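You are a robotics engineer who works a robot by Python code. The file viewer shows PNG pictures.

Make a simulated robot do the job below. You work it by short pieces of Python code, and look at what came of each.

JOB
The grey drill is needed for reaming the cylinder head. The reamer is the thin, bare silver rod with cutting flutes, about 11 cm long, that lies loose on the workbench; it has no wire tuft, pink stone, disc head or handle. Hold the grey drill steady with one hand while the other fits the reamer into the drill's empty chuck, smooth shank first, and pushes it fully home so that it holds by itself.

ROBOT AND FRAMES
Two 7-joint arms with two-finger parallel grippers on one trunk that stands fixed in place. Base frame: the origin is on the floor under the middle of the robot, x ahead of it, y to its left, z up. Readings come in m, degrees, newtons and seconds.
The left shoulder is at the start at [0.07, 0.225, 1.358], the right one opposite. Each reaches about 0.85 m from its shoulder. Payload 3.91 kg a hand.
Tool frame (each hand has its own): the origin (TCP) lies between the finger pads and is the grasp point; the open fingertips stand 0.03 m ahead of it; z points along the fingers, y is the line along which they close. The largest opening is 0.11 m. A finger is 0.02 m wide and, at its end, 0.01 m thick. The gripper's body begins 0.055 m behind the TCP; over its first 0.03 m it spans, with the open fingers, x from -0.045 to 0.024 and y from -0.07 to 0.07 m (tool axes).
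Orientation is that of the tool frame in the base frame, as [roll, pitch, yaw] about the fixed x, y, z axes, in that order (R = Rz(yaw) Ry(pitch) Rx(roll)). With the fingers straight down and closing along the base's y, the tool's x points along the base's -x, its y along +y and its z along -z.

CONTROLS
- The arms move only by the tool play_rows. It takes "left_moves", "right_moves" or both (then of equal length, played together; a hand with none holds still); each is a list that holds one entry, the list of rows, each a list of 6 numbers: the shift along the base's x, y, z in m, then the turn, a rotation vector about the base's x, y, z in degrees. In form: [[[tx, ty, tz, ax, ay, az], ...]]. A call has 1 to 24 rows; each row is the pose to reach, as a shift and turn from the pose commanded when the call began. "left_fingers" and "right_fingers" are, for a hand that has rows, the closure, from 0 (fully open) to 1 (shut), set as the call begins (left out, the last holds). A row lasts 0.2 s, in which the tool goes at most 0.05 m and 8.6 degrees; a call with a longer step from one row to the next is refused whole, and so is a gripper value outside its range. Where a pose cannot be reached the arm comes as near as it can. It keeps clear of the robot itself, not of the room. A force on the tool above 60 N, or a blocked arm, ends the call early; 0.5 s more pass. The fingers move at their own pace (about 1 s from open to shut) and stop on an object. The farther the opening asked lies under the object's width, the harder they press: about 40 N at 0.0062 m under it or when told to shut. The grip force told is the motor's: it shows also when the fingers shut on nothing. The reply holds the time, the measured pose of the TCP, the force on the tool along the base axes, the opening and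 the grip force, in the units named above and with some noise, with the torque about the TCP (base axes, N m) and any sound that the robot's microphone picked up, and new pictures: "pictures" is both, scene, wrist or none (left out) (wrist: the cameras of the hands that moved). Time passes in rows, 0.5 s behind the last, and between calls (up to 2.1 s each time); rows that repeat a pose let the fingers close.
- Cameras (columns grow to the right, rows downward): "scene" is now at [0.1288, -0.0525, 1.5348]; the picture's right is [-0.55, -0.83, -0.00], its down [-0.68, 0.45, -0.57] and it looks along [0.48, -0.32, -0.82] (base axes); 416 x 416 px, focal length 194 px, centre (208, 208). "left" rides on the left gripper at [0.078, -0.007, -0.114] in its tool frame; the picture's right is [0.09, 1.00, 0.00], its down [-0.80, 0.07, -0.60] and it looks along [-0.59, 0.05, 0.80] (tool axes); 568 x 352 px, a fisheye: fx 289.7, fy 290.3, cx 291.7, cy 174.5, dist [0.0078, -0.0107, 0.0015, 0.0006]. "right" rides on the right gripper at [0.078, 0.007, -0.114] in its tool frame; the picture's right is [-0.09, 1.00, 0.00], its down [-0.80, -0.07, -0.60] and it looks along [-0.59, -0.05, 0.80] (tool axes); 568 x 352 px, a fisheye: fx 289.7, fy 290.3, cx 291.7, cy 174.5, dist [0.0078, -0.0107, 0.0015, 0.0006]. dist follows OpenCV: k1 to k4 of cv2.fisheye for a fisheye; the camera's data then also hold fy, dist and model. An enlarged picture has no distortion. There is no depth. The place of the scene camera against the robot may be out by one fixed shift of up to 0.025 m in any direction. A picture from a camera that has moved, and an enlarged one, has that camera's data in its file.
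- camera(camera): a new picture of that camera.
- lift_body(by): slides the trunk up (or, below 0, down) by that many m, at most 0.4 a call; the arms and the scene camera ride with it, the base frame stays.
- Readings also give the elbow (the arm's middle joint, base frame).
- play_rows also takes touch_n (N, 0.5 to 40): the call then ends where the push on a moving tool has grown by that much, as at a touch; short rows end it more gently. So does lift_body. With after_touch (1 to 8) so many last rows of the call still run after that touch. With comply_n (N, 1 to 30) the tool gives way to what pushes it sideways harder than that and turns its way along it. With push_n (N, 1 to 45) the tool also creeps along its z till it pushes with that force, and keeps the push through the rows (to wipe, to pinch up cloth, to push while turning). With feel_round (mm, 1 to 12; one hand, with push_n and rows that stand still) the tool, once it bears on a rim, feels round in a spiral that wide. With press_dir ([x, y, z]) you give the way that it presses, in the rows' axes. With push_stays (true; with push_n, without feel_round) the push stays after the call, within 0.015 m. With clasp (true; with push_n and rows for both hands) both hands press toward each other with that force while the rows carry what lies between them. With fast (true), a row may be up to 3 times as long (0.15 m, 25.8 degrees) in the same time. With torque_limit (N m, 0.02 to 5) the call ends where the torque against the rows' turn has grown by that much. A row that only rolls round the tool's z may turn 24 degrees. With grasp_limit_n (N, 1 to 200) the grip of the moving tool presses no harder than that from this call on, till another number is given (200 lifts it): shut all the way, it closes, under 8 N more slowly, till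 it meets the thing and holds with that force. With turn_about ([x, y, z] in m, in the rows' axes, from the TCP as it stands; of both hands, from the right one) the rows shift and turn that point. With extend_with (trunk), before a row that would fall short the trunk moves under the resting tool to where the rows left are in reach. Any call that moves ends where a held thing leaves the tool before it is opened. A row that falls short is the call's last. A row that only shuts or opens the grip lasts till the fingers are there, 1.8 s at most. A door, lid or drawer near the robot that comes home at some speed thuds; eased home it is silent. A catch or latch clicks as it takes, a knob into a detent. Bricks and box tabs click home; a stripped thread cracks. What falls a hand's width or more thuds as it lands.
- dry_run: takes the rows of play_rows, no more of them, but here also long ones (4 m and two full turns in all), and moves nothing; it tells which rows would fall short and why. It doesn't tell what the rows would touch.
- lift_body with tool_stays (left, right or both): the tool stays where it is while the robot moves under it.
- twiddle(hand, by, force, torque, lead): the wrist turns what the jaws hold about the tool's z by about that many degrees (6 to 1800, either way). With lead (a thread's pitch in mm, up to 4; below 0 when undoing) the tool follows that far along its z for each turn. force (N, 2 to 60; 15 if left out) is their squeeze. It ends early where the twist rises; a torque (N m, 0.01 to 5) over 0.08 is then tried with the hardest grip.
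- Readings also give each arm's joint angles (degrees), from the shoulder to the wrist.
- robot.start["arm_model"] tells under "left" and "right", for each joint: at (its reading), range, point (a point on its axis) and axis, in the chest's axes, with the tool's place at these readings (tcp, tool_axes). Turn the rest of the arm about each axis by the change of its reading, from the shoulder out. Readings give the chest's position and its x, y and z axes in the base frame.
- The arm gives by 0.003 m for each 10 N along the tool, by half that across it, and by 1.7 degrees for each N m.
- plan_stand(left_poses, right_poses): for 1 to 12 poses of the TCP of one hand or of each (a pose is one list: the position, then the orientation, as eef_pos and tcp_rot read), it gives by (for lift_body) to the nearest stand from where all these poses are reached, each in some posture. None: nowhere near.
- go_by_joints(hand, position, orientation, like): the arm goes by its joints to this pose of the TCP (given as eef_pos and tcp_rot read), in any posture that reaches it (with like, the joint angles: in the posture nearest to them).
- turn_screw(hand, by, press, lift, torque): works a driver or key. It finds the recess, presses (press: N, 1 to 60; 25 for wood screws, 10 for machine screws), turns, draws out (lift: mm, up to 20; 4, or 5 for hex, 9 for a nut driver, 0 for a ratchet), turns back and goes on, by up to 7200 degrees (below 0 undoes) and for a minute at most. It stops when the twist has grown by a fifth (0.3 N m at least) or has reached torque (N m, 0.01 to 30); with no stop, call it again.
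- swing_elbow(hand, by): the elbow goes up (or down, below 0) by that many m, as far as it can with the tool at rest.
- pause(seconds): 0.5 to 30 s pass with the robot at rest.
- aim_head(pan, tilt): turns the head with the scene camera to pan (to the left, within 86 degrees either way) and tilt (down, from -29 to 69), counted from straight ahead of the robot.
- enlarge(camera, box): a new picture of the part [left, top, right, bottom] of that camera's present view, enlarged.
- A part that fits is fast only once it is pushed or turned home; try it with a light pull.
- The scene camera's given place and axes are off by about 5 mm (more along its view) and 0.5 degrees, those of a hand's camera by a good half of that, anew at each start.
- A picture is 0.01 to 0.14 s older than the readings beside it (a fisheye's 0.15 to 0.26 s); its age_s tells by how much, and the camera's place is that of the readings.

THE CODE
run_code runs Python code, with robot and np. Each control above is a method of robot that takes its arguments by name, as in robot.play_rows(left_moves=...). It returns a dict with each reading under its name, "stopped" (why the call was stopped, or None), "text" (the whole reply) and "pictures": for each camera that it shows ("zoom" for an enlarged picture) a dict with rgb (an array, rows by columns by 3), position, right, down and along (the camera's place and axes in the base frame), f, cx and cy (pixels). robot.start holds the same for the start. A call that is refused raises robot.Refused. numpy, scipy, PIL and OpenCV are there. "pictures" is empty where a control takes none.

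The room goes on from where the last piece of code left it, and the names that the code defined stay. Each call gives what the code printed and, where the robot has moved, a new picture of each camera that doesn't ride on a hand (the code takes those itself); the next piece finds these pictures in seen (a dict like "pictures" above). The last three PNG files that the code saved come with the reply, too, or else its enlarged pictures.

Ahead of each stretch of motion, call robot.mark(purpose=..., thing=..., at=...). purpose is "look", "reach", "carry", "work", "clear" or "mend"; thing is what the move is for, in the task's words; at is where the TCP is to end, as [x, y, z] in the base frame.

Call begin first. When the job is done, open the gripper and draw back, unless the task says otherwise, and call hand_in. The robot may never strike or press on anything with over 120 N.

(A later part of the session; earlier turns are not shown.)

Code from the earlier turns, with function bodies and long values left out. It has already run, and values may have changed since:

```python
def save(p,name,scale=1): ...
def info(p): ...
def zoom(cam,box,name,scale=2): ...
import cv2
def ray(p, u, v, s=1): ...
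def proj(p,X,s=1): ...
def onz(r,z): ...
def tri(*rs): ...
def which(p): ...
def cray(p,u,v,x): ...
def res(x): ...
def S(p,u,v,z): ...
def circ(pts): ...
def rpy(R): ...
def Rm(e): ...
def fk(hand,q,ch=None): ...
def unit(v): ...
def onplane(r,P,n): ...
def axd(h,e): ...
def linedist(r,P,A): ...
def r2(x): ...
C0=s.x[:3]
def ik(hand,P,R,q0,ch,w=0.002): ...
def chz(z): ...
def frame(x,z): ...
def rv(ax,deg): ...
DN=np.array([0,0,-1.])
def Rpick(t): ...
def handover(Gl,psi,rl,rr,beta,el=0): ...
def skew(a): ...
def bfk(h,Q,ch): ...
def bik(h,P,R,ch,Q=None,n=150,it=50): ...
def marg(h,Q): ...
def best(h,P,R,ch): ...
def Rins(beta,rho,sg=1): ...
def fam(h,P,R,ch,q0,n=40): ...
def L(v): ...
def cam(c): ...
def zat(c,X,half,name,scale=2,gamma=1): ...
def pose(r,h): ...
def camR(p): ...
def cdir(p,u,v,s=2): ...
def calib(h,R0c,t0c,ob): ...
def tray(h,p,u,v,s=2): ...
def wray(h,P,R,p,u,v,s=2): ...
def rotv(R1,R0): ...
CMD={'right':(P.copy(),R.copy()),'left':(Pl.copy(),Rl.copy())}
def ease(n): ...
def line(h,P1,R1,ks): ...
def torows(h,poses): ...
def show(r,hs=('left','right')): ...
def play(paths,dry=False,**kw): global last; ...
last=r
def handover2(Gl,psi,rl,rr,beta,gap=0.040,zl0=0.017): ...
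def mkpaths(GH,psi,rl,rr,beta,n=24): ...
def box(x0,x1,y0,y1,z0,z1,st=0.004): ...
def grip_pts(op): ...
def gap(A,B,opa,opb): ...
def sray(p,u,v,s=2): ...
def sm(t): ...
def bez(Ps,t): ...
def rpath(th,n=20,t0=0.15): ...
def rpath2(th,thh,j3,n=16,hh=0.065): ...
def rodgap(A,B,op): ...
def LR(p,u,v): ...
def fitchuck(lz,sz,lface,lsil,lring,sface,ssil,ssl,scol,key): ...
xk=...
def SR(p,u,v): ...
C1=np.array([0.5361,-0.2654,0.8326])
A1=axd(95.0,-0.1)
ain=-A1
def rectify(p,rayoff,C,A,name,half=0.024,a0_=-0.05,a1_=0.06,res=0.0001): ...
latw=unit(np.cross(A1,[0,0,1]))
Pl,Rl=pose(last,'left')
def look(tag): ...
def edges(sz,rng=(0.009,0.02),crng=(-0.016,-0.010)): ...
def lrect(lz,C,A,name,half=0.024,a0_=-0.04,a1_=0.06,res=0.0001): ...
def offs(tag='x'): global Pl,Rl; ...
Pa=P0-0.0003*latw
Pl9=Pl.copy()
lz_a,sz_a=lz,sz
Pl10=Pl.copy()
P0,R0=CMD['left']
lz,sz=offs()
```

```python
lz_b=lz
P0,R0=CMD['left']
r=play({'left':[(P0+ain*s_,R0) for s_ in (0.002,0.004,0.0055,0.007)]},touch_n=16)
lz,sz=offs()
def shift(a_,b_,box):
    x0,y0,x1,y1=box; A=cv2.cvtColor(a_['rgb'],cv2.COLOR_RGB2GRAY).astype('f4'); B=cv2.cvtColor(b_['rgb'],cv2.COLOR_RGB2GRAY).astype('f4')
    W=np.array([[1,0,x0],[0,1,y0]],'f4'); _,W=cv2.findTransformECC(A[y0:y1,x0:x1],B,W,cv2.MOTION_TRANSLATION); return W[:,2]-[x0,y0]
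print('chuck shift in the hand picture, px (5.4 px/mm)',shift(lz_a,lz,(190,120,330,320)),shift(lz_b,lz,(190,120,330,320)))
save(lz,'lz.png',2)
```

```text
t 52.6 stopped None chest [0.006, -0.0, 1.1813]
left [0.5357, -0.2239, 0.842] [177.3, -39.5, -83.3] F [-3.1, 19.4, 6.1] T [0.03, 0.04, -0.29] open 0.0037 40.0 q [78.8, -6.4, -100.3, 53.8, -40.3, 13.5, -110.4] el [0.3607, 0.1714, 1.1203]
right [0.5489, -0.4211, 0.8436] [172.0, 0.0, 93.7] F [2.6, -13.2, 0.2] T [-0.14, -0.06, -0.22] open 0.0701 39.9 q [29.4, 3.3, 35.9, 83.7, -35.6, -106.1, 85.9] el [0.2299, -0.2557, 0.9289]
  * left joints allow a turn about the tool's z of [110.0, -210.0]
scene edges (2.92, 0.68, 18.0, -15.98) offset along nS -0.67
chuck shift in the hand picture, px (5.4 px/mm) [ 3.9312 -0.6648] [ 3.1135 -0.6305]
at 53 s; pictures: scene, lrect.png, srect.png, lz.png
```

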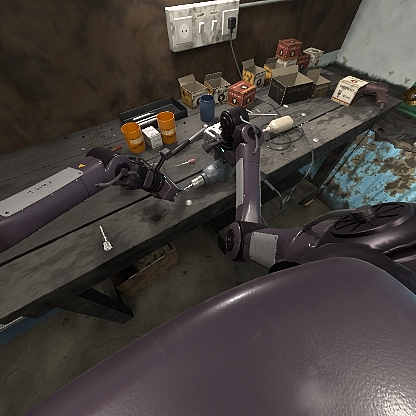

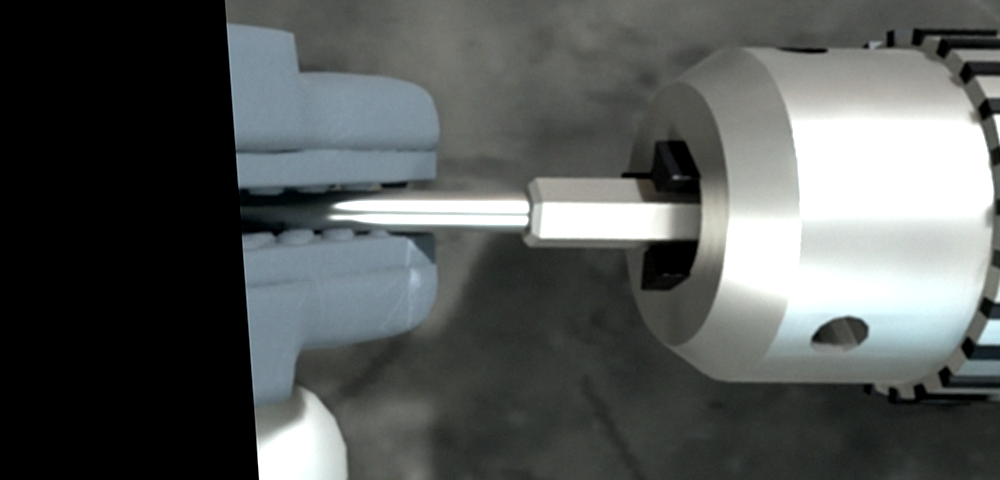

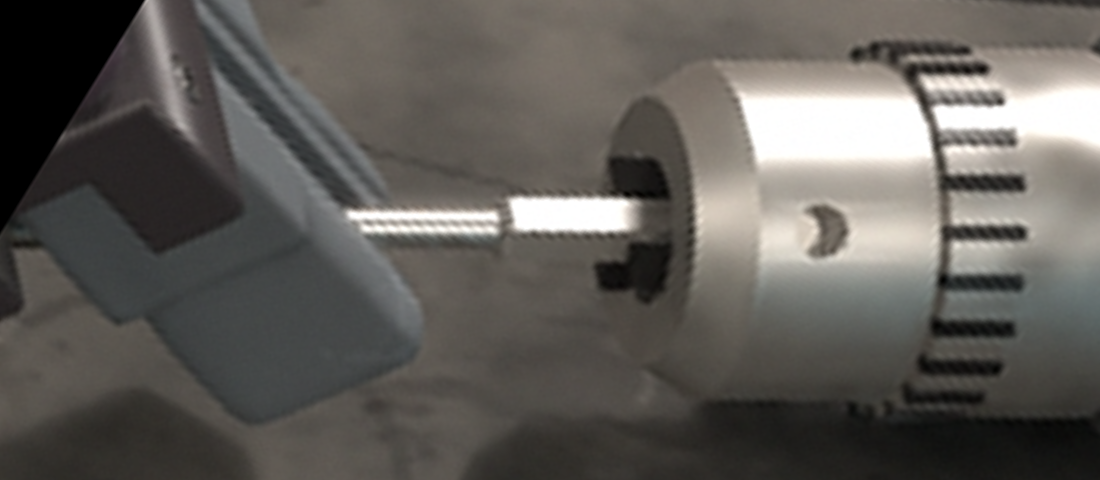

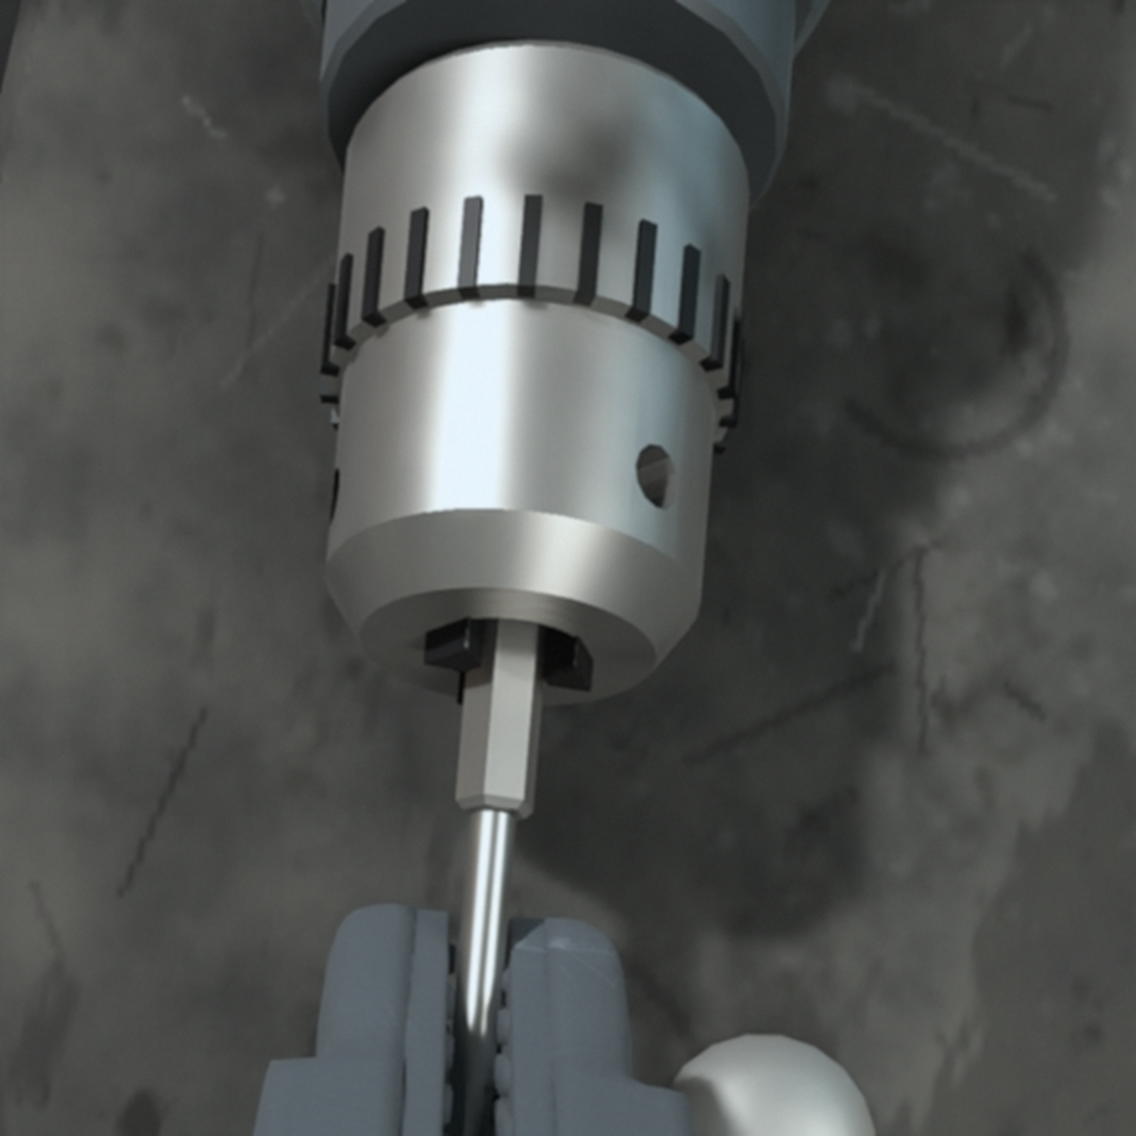

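```python
P0,R0=CMD['left']
robot.mark(purpose='work',thing='reamer',at=L(Pl-0.004*ain))
r=play({'left':[(P0-ain*s_,R0) for s_ in (0.004,0.008,0.011,0.013,0.013,0.013)]})
lz,sz=offs(); print('chuck shift px',shift(lz_a,lz,(190,120,330,320)))
```

```text
t 54.1 stopped None chest [0.0053, -0.0039, 1.1817]
left [0.532, -0.2227, 0.843] [177.5, -40.0, -83.1] F [-0.2, -3.4, 0.6] T [0.15, 0.05, -0.05] open 0.0037 40.5 q [78.5, -4.5, -99.8, 56.7, -39.6, 12.2, -110.1] el [0.3616, 0.1812, 1.1201]
right [0.5493, -0.4194, 0.8452] [172.2, -0.2, 94.7] F [-0.6, -3.3, 0.9] T [-0.03, -0.2, 0.14] open 0.0701 39.7 q [29.4, 2.8, 35.9, 84.1, -35.9, -106.6, 85.4] el [0.2322, -0.2501, 0.9311]
  * left_mean force [0.48, -3.33, 0.38]
  * right_mean force [-0.13, -2.37, 0.77]
  * left joints allow a turn about the tool's z of [110.0, -230.0]
scene edges (1.05, -1.12, 16.42, -17.56) offset along nS -0.93
chuck shift px [-0.8465  0.2654]
at 54 s; pictures: scene, lrect.png, srect.png
```

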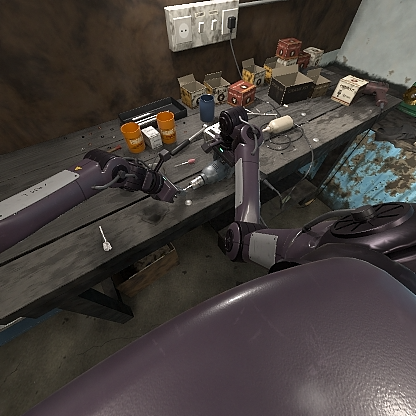

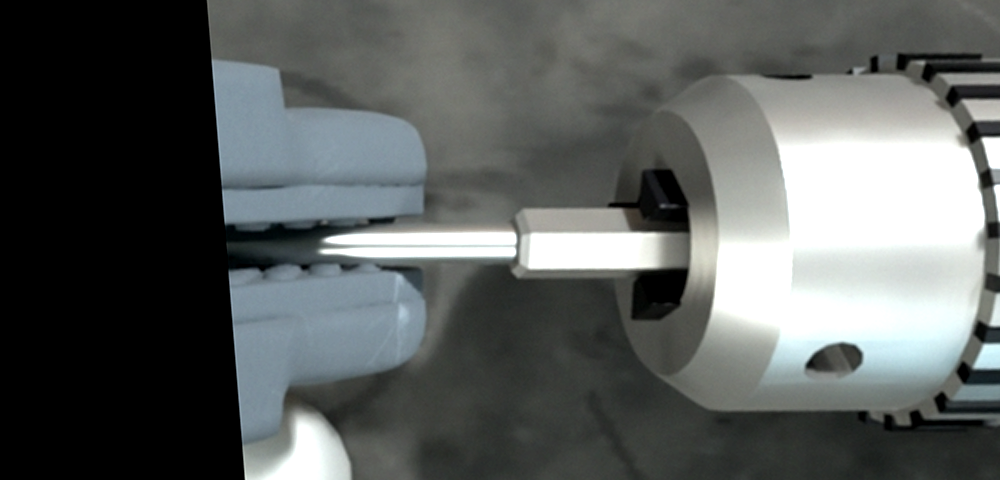

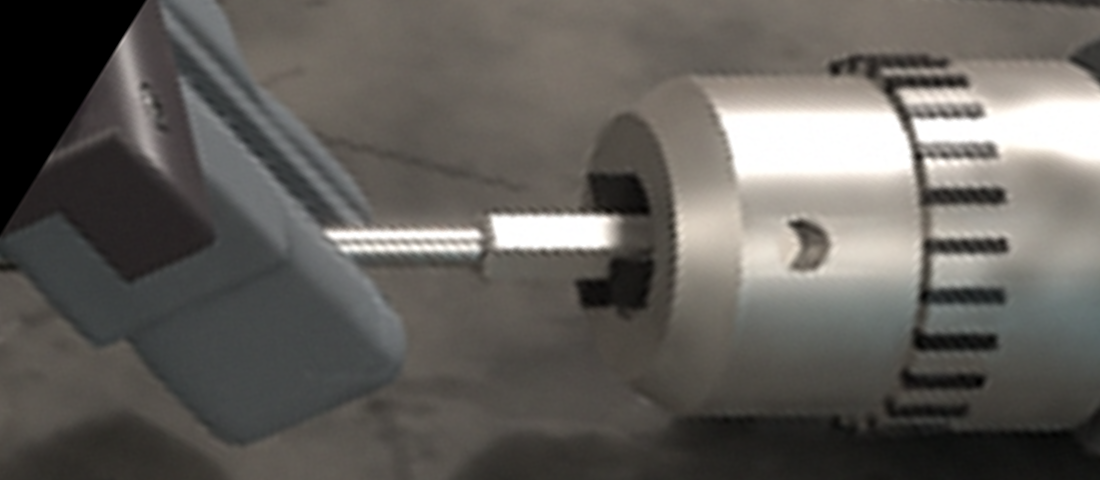

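```python
P0,R0=CMD['left']; Pend=P0-0.12*R0[:,2]+[0,0,0.02]
robot.mark(purpose='clear',thing='reamer',at=L(Pend))
r=play({'left':[(P0+0.0015*ain,R0)]*2},left_fingers=0.65)
if last['left_opening']>0.02:
    pth=line('left',Pend,R0,ease(6)); dr=play({'left':pth},dry=True); print(dr)
    if dr.startswith('every'): r=play({'left':pth})
s16=zat('scene',C0-ain*0.03,30,'s16.png',gamma=0.9); rectify(s16,xk[5]*ain,C1,A1,'srect.png',a1_=0.11,res=0.00013)
P0,R0=CMD['right']
for hh,th in ((0.12,26),(0.11,24),(0.10,22)):
    Rr=frame(-ain,rv(ain,th)@DN); ks=ease(7)
    pth=[(p_,T_) for (p_,_),(_,T_) in zip(line('right',P0-hh*R0[:,2],Rr,ks),line('right',P0,Rr,ks**1.3))]
    print(hh,th,play({'right':pth},dry=True))
```

```text
t 55.1 stopped None chest [0.0055, -0.0017, 1.182]
left [0.534, -0.221, 0.8413] [177.5, -39.9, -83.0] F [-0.5, 0.1, 0.0] T [0.01, -0.02, 0.02] open 0.039 0.0 q [78.5, -4.7, -99.9, 56.3, -39.7, 12.5, -110.2] el [0.3582, 0.1824, 1.1196]
right [0.5492, -0.4191, 0.8452] [172.2, -0.3, 94.6] F [1.0, -2.8, 1.8] T [0.02, 0.26, 0.07] open 0.0701 40.1 q [29.4, 2.8, 36.0, 84.1, -35.8, -106.6, 85.5] el [0.2322, -0.2501, 0.9311]
  * left joints allow a turn about the tool's z of [110.0, -230.0]
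every row is in reach
t 56.8 stopped None chest [0.0055, -0.0012, 1.182]
left [0.5282, -0.1425, 0.954] [177.5, -39.9, -83.0] F [-0.4, -0.1, -0.5] T [0.02, -0.04, -0.01] open 0.039 0.0 q [88.9, 13.6, -92.4, 79.6, -49.1, 12.8, -103.9] el [0.3663, 0.2782, 1.1769]
right [0.5492, -0.419, 0.8452] [172.3, -0.3, 94.5] F [-2.1, -1.0, 1.9] T [0.08, -0.15, 0.04] open 0.0701 39.5 q [29.4, 2.8, 36.0, 84.0, -35.8, -106.6, 85.5] el [0.2309, -0.2495, 0.9293]
  * left joints allow a turn about the tool's z of [110.0, -300.0]
0.12 26 every row is in reach
0.11 24 every row is in reach
0.1 22 every row is in reach
at 57 s; pictures: scene, s16.png, srect.png
```

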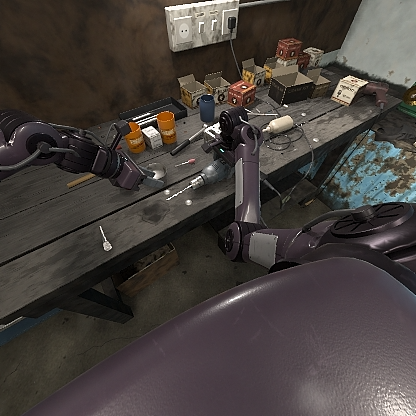

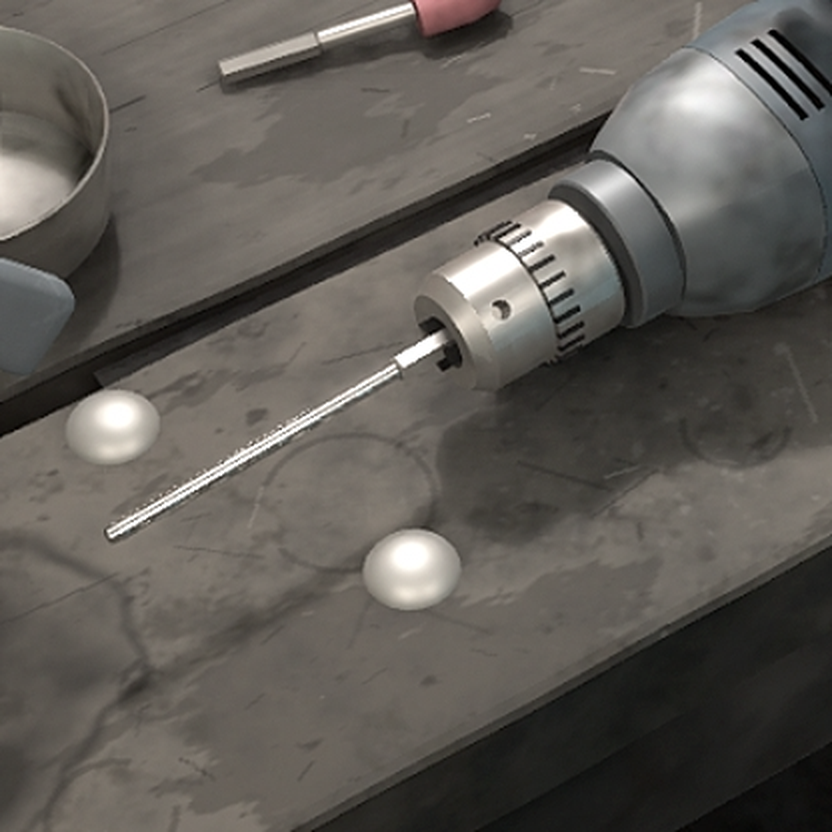

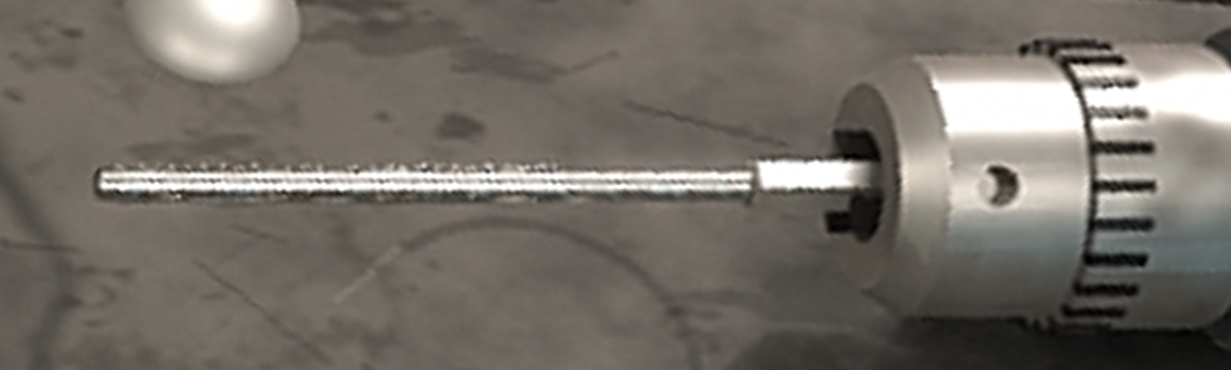

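```python
P0,R0=CMD['right']; Rr=frame(-ain,rv(ain,26)@DN); ks=ease(7)
robot.mark(purpose='clear',thing='grey drill',at=L(P0-0.12*R0[:,2]))
r=play({'right':[(P0,R0)],'left':[CMD['left']]},right_fingers=0.08,left_fingers=0.0)
if last['right_opening']>0.09:
    pth=[(p_,T_) for (p_,_),(_,T_) in zip(line('right',P0-0.12*R0[:,2],Rr,ks),line('right',P0,Rr,ks**1.3))]
    r=play({'right':pth})
s17=zat('scene',C0-ain*0.03,30,'s17.jpg'); rectify(s17,xk[5]*ain,C1,A1,'srect.png',a1_=0.11,res=0.00013)
s18=zoom('scene',[90,80,300,260],'s18.png')
save(cam('left'),'lend.png',2)
```

```text
t 57.9 stopped None chest [0.0051, -0.0018, 1.181]
left [0.5277, -0.1425, 0.9525] [177.7, -40.0, -83.3] F [-0.3, 0.3, 0.5] T [0.0, 0.03, 0.02] open 0.1099 0.1 q [88.8, 13.7, -92.4, 80.0, -48.9, 12.4, -103.8] el [0.3676, 0.2771, 1.175]
right [0.548, -0.4175, 0.8452] [172.2, -0.4, 94.5] F [0.3, -0.1, 0.3] T [0.01, 0.02, 0.03] open 0.101 0.1 q [29.5, 2.8, 36.0, 83.8, -35.7, -106.5, 85.4] el [0.2309, -0.2495, 0.9293]
  * left_mean force [-0.08, -0.03, -0.02]
  * right_mean force [-0.29, -0.75, 0.34]
  * left joints allow a turn about the tool's z of [110.0, -300.0]
  * right joints allow a turn about the tool's z of [160.0, -50.0]
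t 60.4 stopped None chest [0.005, -0.0017, 1.1808]
left [0.5277, -0.1423, 0.9526] [177.7, -40.0, -83.3] F [0.2, -0.9, -0.2] T [0.0, 0.01, -0.01] open 0.1099 0.0 q [88.8, 13.7, -92.4, 80.0, -48.9, 12.4, -103.8] el [0.3676, 0.2771, 1.175]
right [0.5313, -0.417, 0.9619] [154.5, -0.3, 94.6] F [0.8, 0.5, 0.3] T [0.0, 0.0, -0.04] open 0.101 0.0 q [37.0, -9.1, 48.4, 105.5, -36.7, -112.1, 73.6] el [0.2599, -0.1939, 0.9486]
  * right joints allow a turn about the tool's z of [150.0, -30.0]
at 60 s; pictures: scene, srect.png, s18.png, lend.png
```

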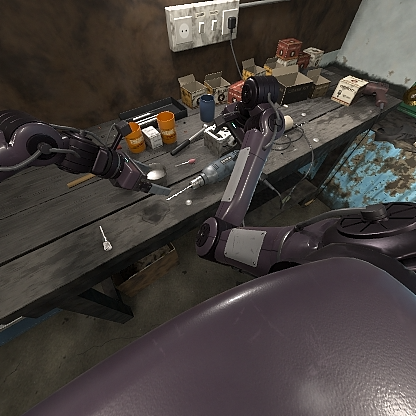

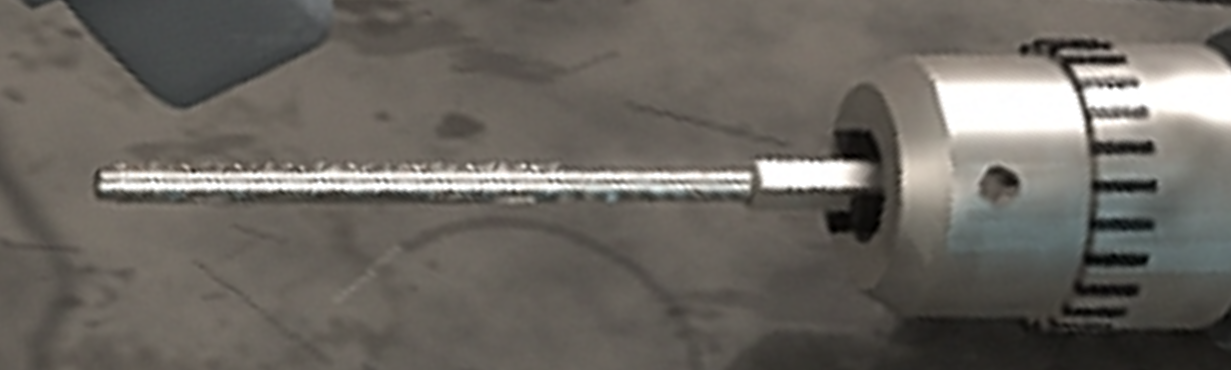

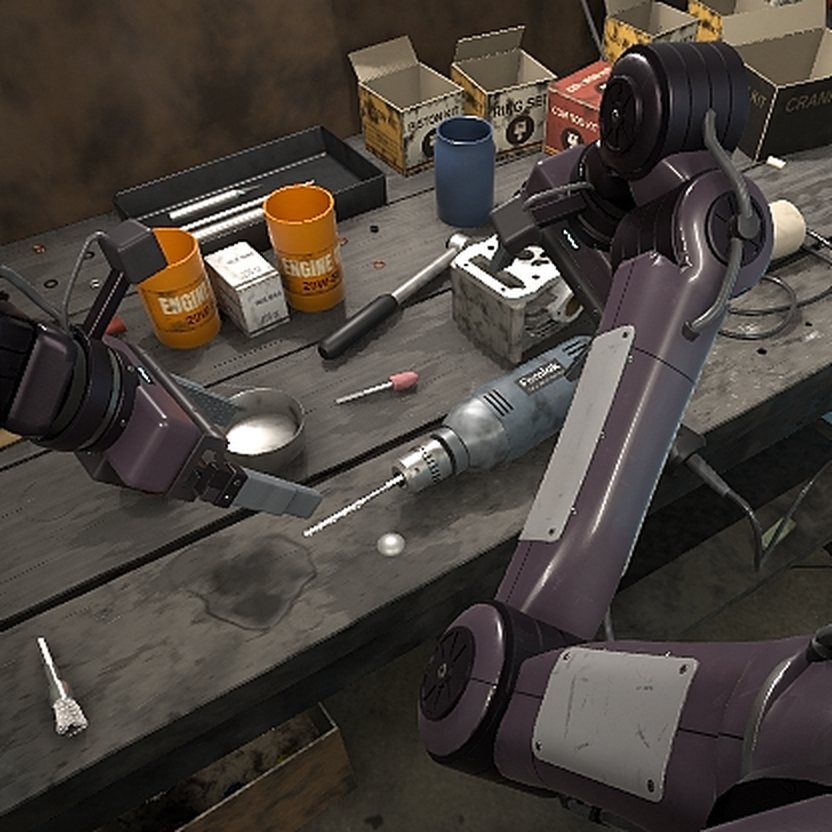

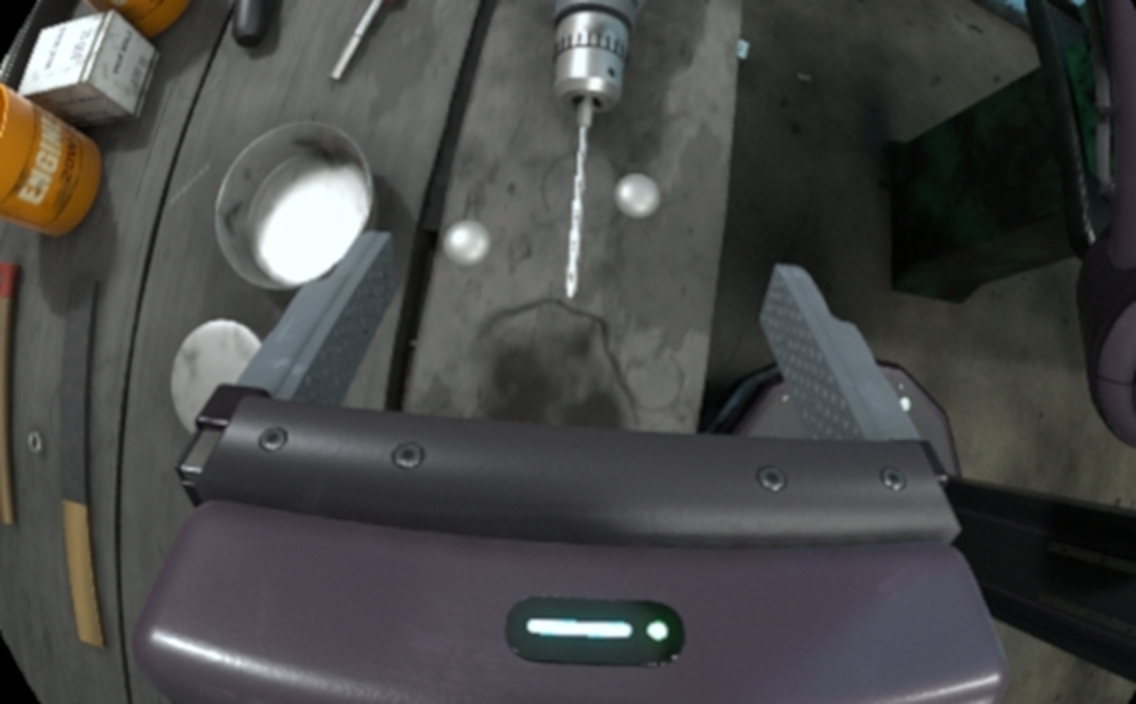

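Request:
hand_in()

```text
Handed in.
```

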